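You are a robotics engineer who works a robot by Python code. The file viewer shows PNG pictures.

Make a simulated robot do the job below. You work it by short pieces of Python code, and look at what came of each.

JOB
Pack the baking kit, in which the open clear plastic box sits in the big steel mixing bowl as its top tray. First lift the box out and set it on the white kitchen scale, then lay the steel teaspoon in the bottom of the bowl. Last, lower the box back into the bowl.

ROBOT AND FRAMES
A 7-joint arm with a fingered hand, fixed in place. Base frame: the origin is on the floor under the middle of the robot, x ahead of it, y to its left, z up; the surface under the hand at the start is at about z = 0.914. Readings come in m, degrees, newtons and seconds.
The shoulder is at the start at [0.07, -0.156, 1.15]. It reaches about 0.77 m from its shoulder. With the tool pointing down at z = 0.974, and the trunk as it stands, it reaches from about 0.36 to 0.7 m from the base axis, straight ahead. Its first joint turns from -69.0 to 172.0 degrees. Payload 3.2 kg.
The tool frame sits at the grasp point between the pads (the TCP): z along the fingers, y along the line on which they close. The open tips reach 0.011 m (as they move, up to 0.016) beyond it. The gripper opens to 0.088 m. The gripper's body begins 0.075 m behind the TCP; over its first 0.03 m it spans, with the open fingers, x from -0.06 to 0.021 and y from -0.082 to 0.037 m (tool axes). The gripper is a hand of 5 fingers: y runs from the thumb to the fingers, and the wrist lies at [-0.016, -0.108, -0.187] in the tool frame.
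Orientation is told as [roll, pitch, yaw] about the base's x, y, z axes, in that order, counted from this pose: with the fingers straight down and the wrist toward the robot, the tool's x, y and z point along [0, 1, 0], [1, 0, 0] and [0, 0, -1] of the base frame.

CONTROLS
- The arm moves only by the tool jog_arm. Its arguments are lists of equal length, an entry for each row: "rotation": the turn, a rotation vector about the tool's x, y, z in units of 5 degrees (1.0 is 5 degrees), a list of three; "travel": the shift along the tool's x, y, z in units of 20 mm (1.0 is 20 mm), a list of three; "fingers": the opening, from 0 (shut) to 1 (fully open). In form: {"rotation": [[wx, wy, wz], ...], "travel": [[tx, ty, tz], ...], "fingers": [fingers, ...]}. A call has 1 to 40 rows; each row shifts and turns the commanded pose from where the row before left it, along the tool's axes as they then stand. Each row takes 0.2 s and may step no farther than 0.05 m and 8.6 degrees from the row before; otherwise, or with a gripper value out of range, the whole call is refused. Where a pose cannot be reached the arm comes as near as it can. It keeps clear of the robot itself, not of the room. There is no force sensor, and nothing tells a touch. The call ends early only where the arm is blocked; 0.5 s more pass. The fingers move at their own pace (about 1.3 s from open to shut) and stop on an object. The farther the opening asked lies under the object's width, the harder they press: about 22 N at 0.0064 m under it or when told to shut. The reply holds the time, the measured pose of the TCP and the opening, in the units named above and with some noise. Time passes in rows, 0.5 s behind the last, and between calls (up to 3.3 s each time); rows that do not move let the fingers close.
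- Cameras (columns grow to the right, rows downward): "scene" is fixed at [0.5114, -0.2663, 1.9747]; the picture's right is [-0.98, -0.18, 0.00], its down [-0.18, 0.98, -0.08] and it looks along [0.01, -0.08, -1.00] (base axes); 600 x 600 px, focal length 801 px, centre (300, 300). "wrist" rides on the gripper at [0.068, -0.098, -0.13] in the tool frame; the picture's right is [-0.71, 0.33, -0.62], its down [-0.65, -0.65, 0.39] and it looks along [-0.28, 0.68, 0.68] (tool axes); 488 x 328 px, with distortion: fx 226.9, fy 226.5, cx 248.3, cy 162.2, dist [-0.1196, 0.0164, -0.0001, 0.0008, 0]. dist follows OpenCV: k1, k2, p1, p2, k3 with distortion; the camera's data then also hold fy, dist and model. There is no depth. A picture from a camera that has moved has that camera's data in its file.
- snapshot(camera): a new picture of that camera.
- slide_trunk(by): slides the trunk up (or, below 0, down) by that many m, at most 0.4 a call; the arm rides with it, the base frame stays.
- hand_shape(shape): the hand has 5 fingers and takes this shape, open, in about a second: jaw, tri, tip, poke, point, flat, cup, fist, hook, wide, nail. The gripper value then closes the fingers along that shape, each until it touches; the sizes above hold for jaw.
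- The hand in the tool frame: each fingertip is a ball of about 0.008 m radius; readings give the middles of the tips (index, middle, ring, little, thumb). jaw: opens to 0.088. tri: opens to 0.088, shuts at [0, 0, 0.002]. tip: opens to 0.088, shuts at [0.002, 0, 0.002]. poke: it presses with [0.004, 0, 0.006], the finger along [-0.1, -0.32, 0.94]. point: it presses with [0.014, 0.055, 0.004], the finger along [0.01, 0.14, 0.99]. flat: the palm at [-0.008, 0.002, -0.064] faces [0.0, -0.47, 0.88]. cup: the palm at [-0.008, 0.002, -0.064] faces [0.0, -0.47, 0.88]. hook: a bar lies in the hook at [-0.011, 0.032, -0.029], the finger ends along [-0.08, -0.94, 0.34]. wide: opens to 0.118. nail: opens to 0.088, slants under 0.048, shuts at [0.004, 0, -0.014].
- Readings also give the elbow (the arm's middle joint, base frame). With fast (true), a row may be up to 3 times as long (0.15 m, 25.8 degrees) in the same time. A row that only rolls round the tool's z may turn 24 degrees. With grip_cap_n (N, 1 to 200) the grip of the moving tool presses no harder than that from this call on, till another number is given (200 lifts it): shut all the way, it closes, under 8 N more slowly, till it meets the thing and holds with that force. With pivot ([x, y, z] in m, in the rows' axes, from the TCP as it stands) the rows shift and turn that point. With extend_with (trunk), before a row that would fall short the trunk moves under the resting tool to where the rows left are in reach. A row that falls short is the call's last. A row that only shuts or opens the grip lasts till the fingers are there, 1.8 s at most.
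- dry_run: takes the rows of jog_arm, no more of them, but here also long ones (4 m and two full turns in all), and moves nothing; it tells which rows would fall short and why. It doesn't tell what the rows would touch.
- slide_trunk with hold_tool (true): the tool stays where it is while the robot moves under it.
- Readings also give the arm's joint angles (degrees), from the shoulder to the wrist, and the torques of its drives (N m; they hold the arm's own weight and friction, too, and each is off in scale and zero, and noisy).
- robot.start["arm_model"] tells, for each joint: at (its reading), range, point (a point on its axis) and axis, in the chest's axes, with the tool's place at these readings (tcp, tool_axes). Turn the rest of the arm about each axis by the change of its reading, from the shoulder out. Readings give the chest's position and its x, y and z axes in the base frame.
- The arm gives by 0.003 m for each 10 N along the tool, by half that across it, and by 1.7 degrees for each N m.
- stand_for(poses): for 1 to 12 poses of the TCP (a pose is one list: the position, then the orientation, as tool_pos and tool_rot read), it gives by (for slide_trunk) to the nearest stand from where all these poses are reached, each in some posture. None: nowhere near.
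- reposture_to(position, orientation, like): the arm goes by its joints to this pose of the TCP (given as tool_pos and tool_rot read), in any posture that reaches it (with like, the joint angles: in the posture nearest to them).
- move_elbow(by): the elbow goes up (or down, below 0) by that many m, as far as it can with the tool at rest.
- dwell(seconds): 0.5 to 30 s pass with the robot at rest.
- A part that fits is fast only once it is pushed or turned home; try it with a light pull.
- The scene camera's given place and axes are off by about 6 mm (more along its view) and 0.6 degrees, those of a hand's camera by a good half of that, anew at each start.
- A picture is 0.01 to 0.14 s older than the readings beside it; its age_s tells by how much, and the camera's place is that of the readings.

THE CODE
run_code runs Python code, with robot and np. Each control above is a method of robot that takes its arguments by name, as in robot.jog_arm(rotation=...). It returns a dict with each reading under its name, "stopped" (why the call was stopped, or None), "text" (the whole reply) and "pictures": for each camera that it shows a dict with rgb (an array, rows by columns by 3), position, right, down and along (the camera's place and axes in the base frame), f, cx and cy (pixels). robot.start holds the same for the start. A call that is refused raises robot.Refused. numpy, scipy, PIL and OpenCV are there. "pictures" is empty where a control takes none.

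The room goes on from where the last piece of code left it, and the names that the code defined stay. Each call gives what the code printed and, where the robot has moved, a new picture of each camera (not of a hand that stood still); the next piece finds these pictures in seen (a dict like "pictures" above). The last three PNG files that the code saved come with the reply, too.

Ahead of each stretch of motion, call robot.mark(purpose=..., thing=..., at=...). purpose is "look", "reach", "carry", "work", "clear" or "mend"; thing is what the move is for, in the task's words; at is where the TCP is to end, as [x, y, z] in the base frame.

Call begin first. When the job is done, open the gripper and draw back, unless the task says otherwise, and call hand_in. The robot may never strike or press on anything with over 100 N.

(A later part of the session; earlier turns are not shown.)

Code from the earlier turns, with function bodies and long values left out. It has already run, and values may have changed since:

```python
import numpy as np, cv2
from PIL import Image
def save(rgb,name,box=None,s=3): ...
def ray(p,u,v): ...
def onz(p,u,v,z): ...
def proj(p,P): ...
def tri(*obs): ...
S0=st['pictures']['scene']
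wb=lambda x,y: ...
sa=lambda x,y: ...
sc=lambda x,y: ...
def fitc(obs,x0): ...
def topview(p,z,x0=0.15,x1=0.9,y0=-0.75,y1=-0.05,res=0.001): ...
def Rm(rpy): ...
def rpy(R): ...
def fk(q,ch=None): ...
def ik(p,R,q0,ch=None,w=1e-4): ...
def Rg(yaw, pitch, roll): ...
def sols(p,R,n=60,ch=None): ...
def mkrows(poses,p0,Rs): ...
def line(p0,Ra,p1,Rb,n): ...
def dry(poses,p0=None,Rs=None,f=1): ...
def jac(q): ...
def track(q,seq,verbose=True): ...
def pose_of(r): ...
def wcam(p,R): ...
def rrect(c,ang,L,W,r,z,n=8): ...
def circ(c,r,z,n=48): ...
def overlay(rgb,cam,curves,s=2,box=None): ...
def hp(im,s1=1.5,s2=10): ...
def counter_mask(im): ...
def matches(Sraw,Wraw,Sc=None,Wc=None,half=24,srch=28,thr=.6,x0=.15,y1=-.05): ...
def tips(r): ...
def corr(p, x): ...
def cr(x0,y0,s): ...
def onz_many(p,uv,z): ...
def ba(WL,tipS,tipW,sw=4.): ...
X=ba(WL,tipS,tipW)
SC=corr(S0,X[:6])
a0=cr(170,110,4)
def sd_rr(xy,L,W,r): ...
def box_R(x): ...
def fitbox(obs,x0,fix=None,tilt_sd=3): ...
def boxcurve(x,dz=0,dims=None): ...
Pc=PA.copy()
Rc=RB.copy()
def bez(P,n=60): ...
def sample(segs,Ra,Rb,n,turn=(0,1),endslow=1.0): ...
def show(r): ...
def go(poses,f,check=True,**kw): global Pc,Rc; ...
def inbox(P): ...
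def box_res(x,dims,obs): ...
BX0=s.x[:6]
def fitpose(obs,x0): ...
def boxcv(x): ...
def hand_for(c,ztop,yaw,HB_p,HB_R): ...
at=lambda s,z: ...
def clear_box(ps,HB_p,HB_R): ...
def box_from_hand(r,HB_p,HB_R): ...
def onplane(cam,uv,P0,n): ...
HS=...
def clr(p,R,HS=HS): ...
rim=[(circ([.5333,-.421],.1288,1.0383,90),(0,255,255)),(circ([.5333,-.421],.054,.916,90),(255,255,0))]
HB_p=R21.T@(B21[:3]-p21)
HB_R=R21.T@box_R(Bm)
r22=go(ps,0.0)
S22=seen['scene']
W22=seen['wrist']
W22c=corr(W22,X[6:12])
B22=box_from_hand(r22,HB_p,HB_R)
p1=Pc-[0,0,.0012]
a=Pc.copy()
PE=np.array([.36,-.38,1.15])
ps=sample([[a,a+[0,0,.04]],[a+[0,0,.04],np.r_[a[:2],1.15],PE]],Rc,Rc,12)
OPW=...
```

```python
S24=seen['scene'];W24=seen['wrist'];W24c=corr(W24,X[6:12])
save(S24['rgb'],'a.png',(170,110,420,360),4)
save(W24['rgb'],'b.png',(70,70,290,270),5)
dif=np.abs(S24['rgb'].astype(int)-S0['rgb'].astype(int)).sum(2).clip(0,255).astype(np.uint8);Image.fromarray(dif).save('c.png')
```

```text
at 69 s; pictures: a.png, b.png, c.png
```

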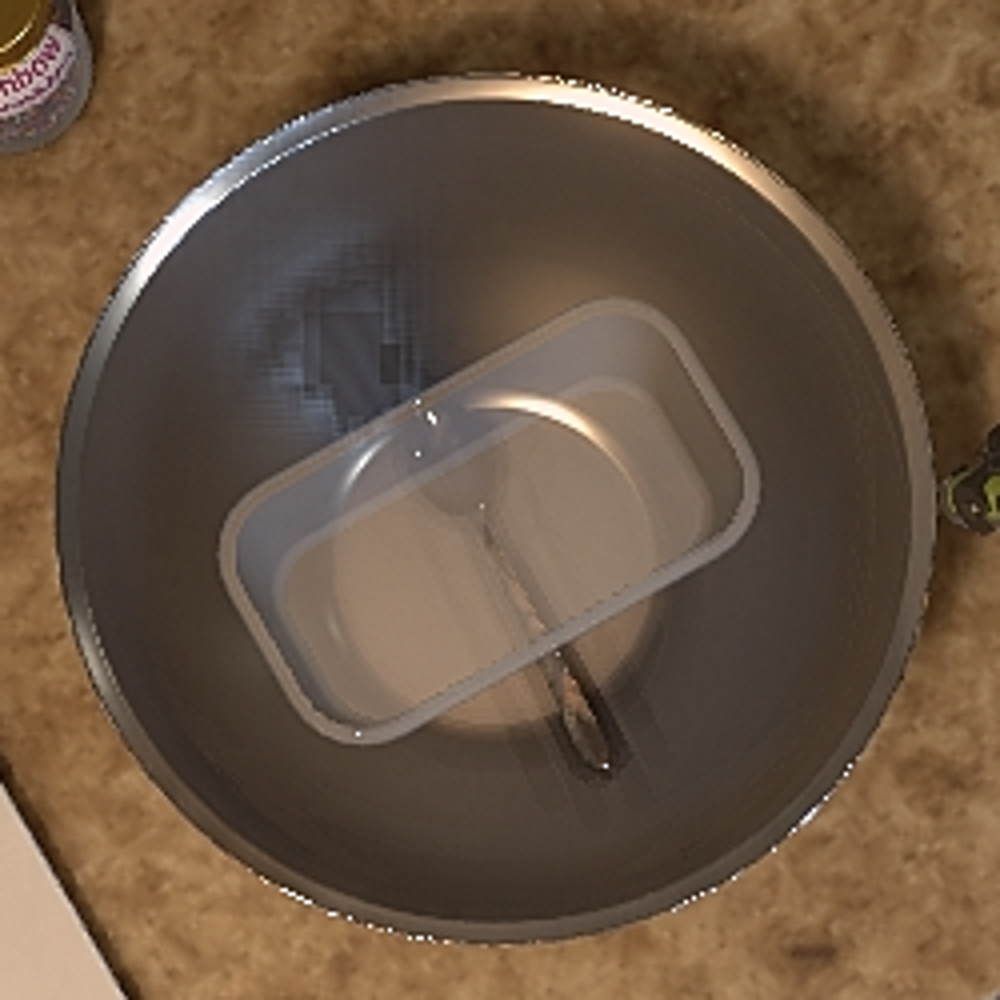

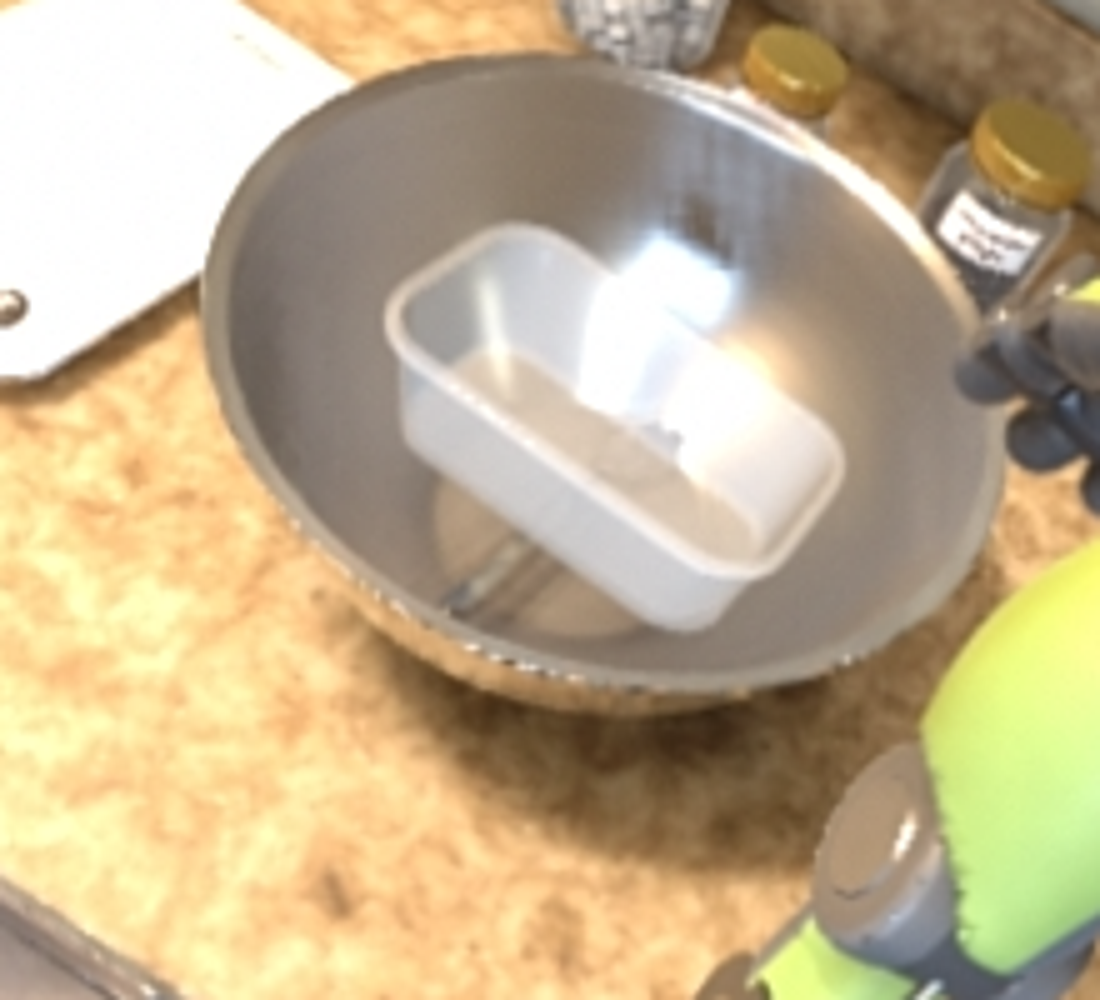

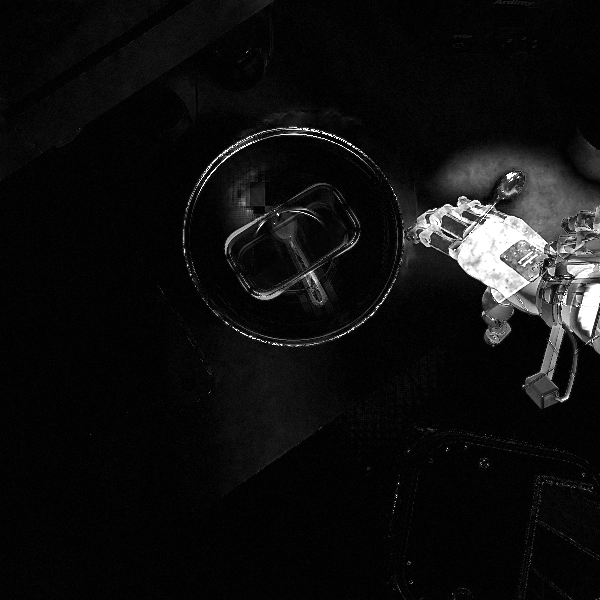

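```python
w5d=cr(70,70,5)
ow=(W24c,[w5d(*q) for q in [(386,312),(405,282),(450,255),(500,226),(545,229),(600,264),(780,393),(830,430),(844,465)]],[w5d(*q) for q in [(400,352),(480,416),(600,506),(700,572),(750,578)]],[w5d(*q) for q in [(455,360),(490,344),(540,365),(740,515),(410,445),(480,495),(580,570),(650,622),(690,629)]])
os_=(SC,[a0(*q) for q in [(219,555),(238,505),(300,464),(450,382),(580,305),(625,297),(670,322),(715,392),(760,480),(740,540),(650,598),(520,672),(400,735),(355,744),(305,712),(240,612)]],[],[a0(*q) for q in [(274,590),(295,548),(400,488),(570,385),(620,380),(655,405),(712,510),(310,665),(350,716)]])
BF=fitpose([ow,os_],B22);print('start',BX0)
```

```text
pose [ 0.5355 -0.4232  0.9976 40.0136  3.0729  0.3899] rms 1.55
start [ 0.5338 -0.4213  0.9969 44.6558 -0.2348 -0.476 ]
at 69 s; pictures: none, as the robot has not moved
```

Request:
hand_in()

```text
Handed in.
```

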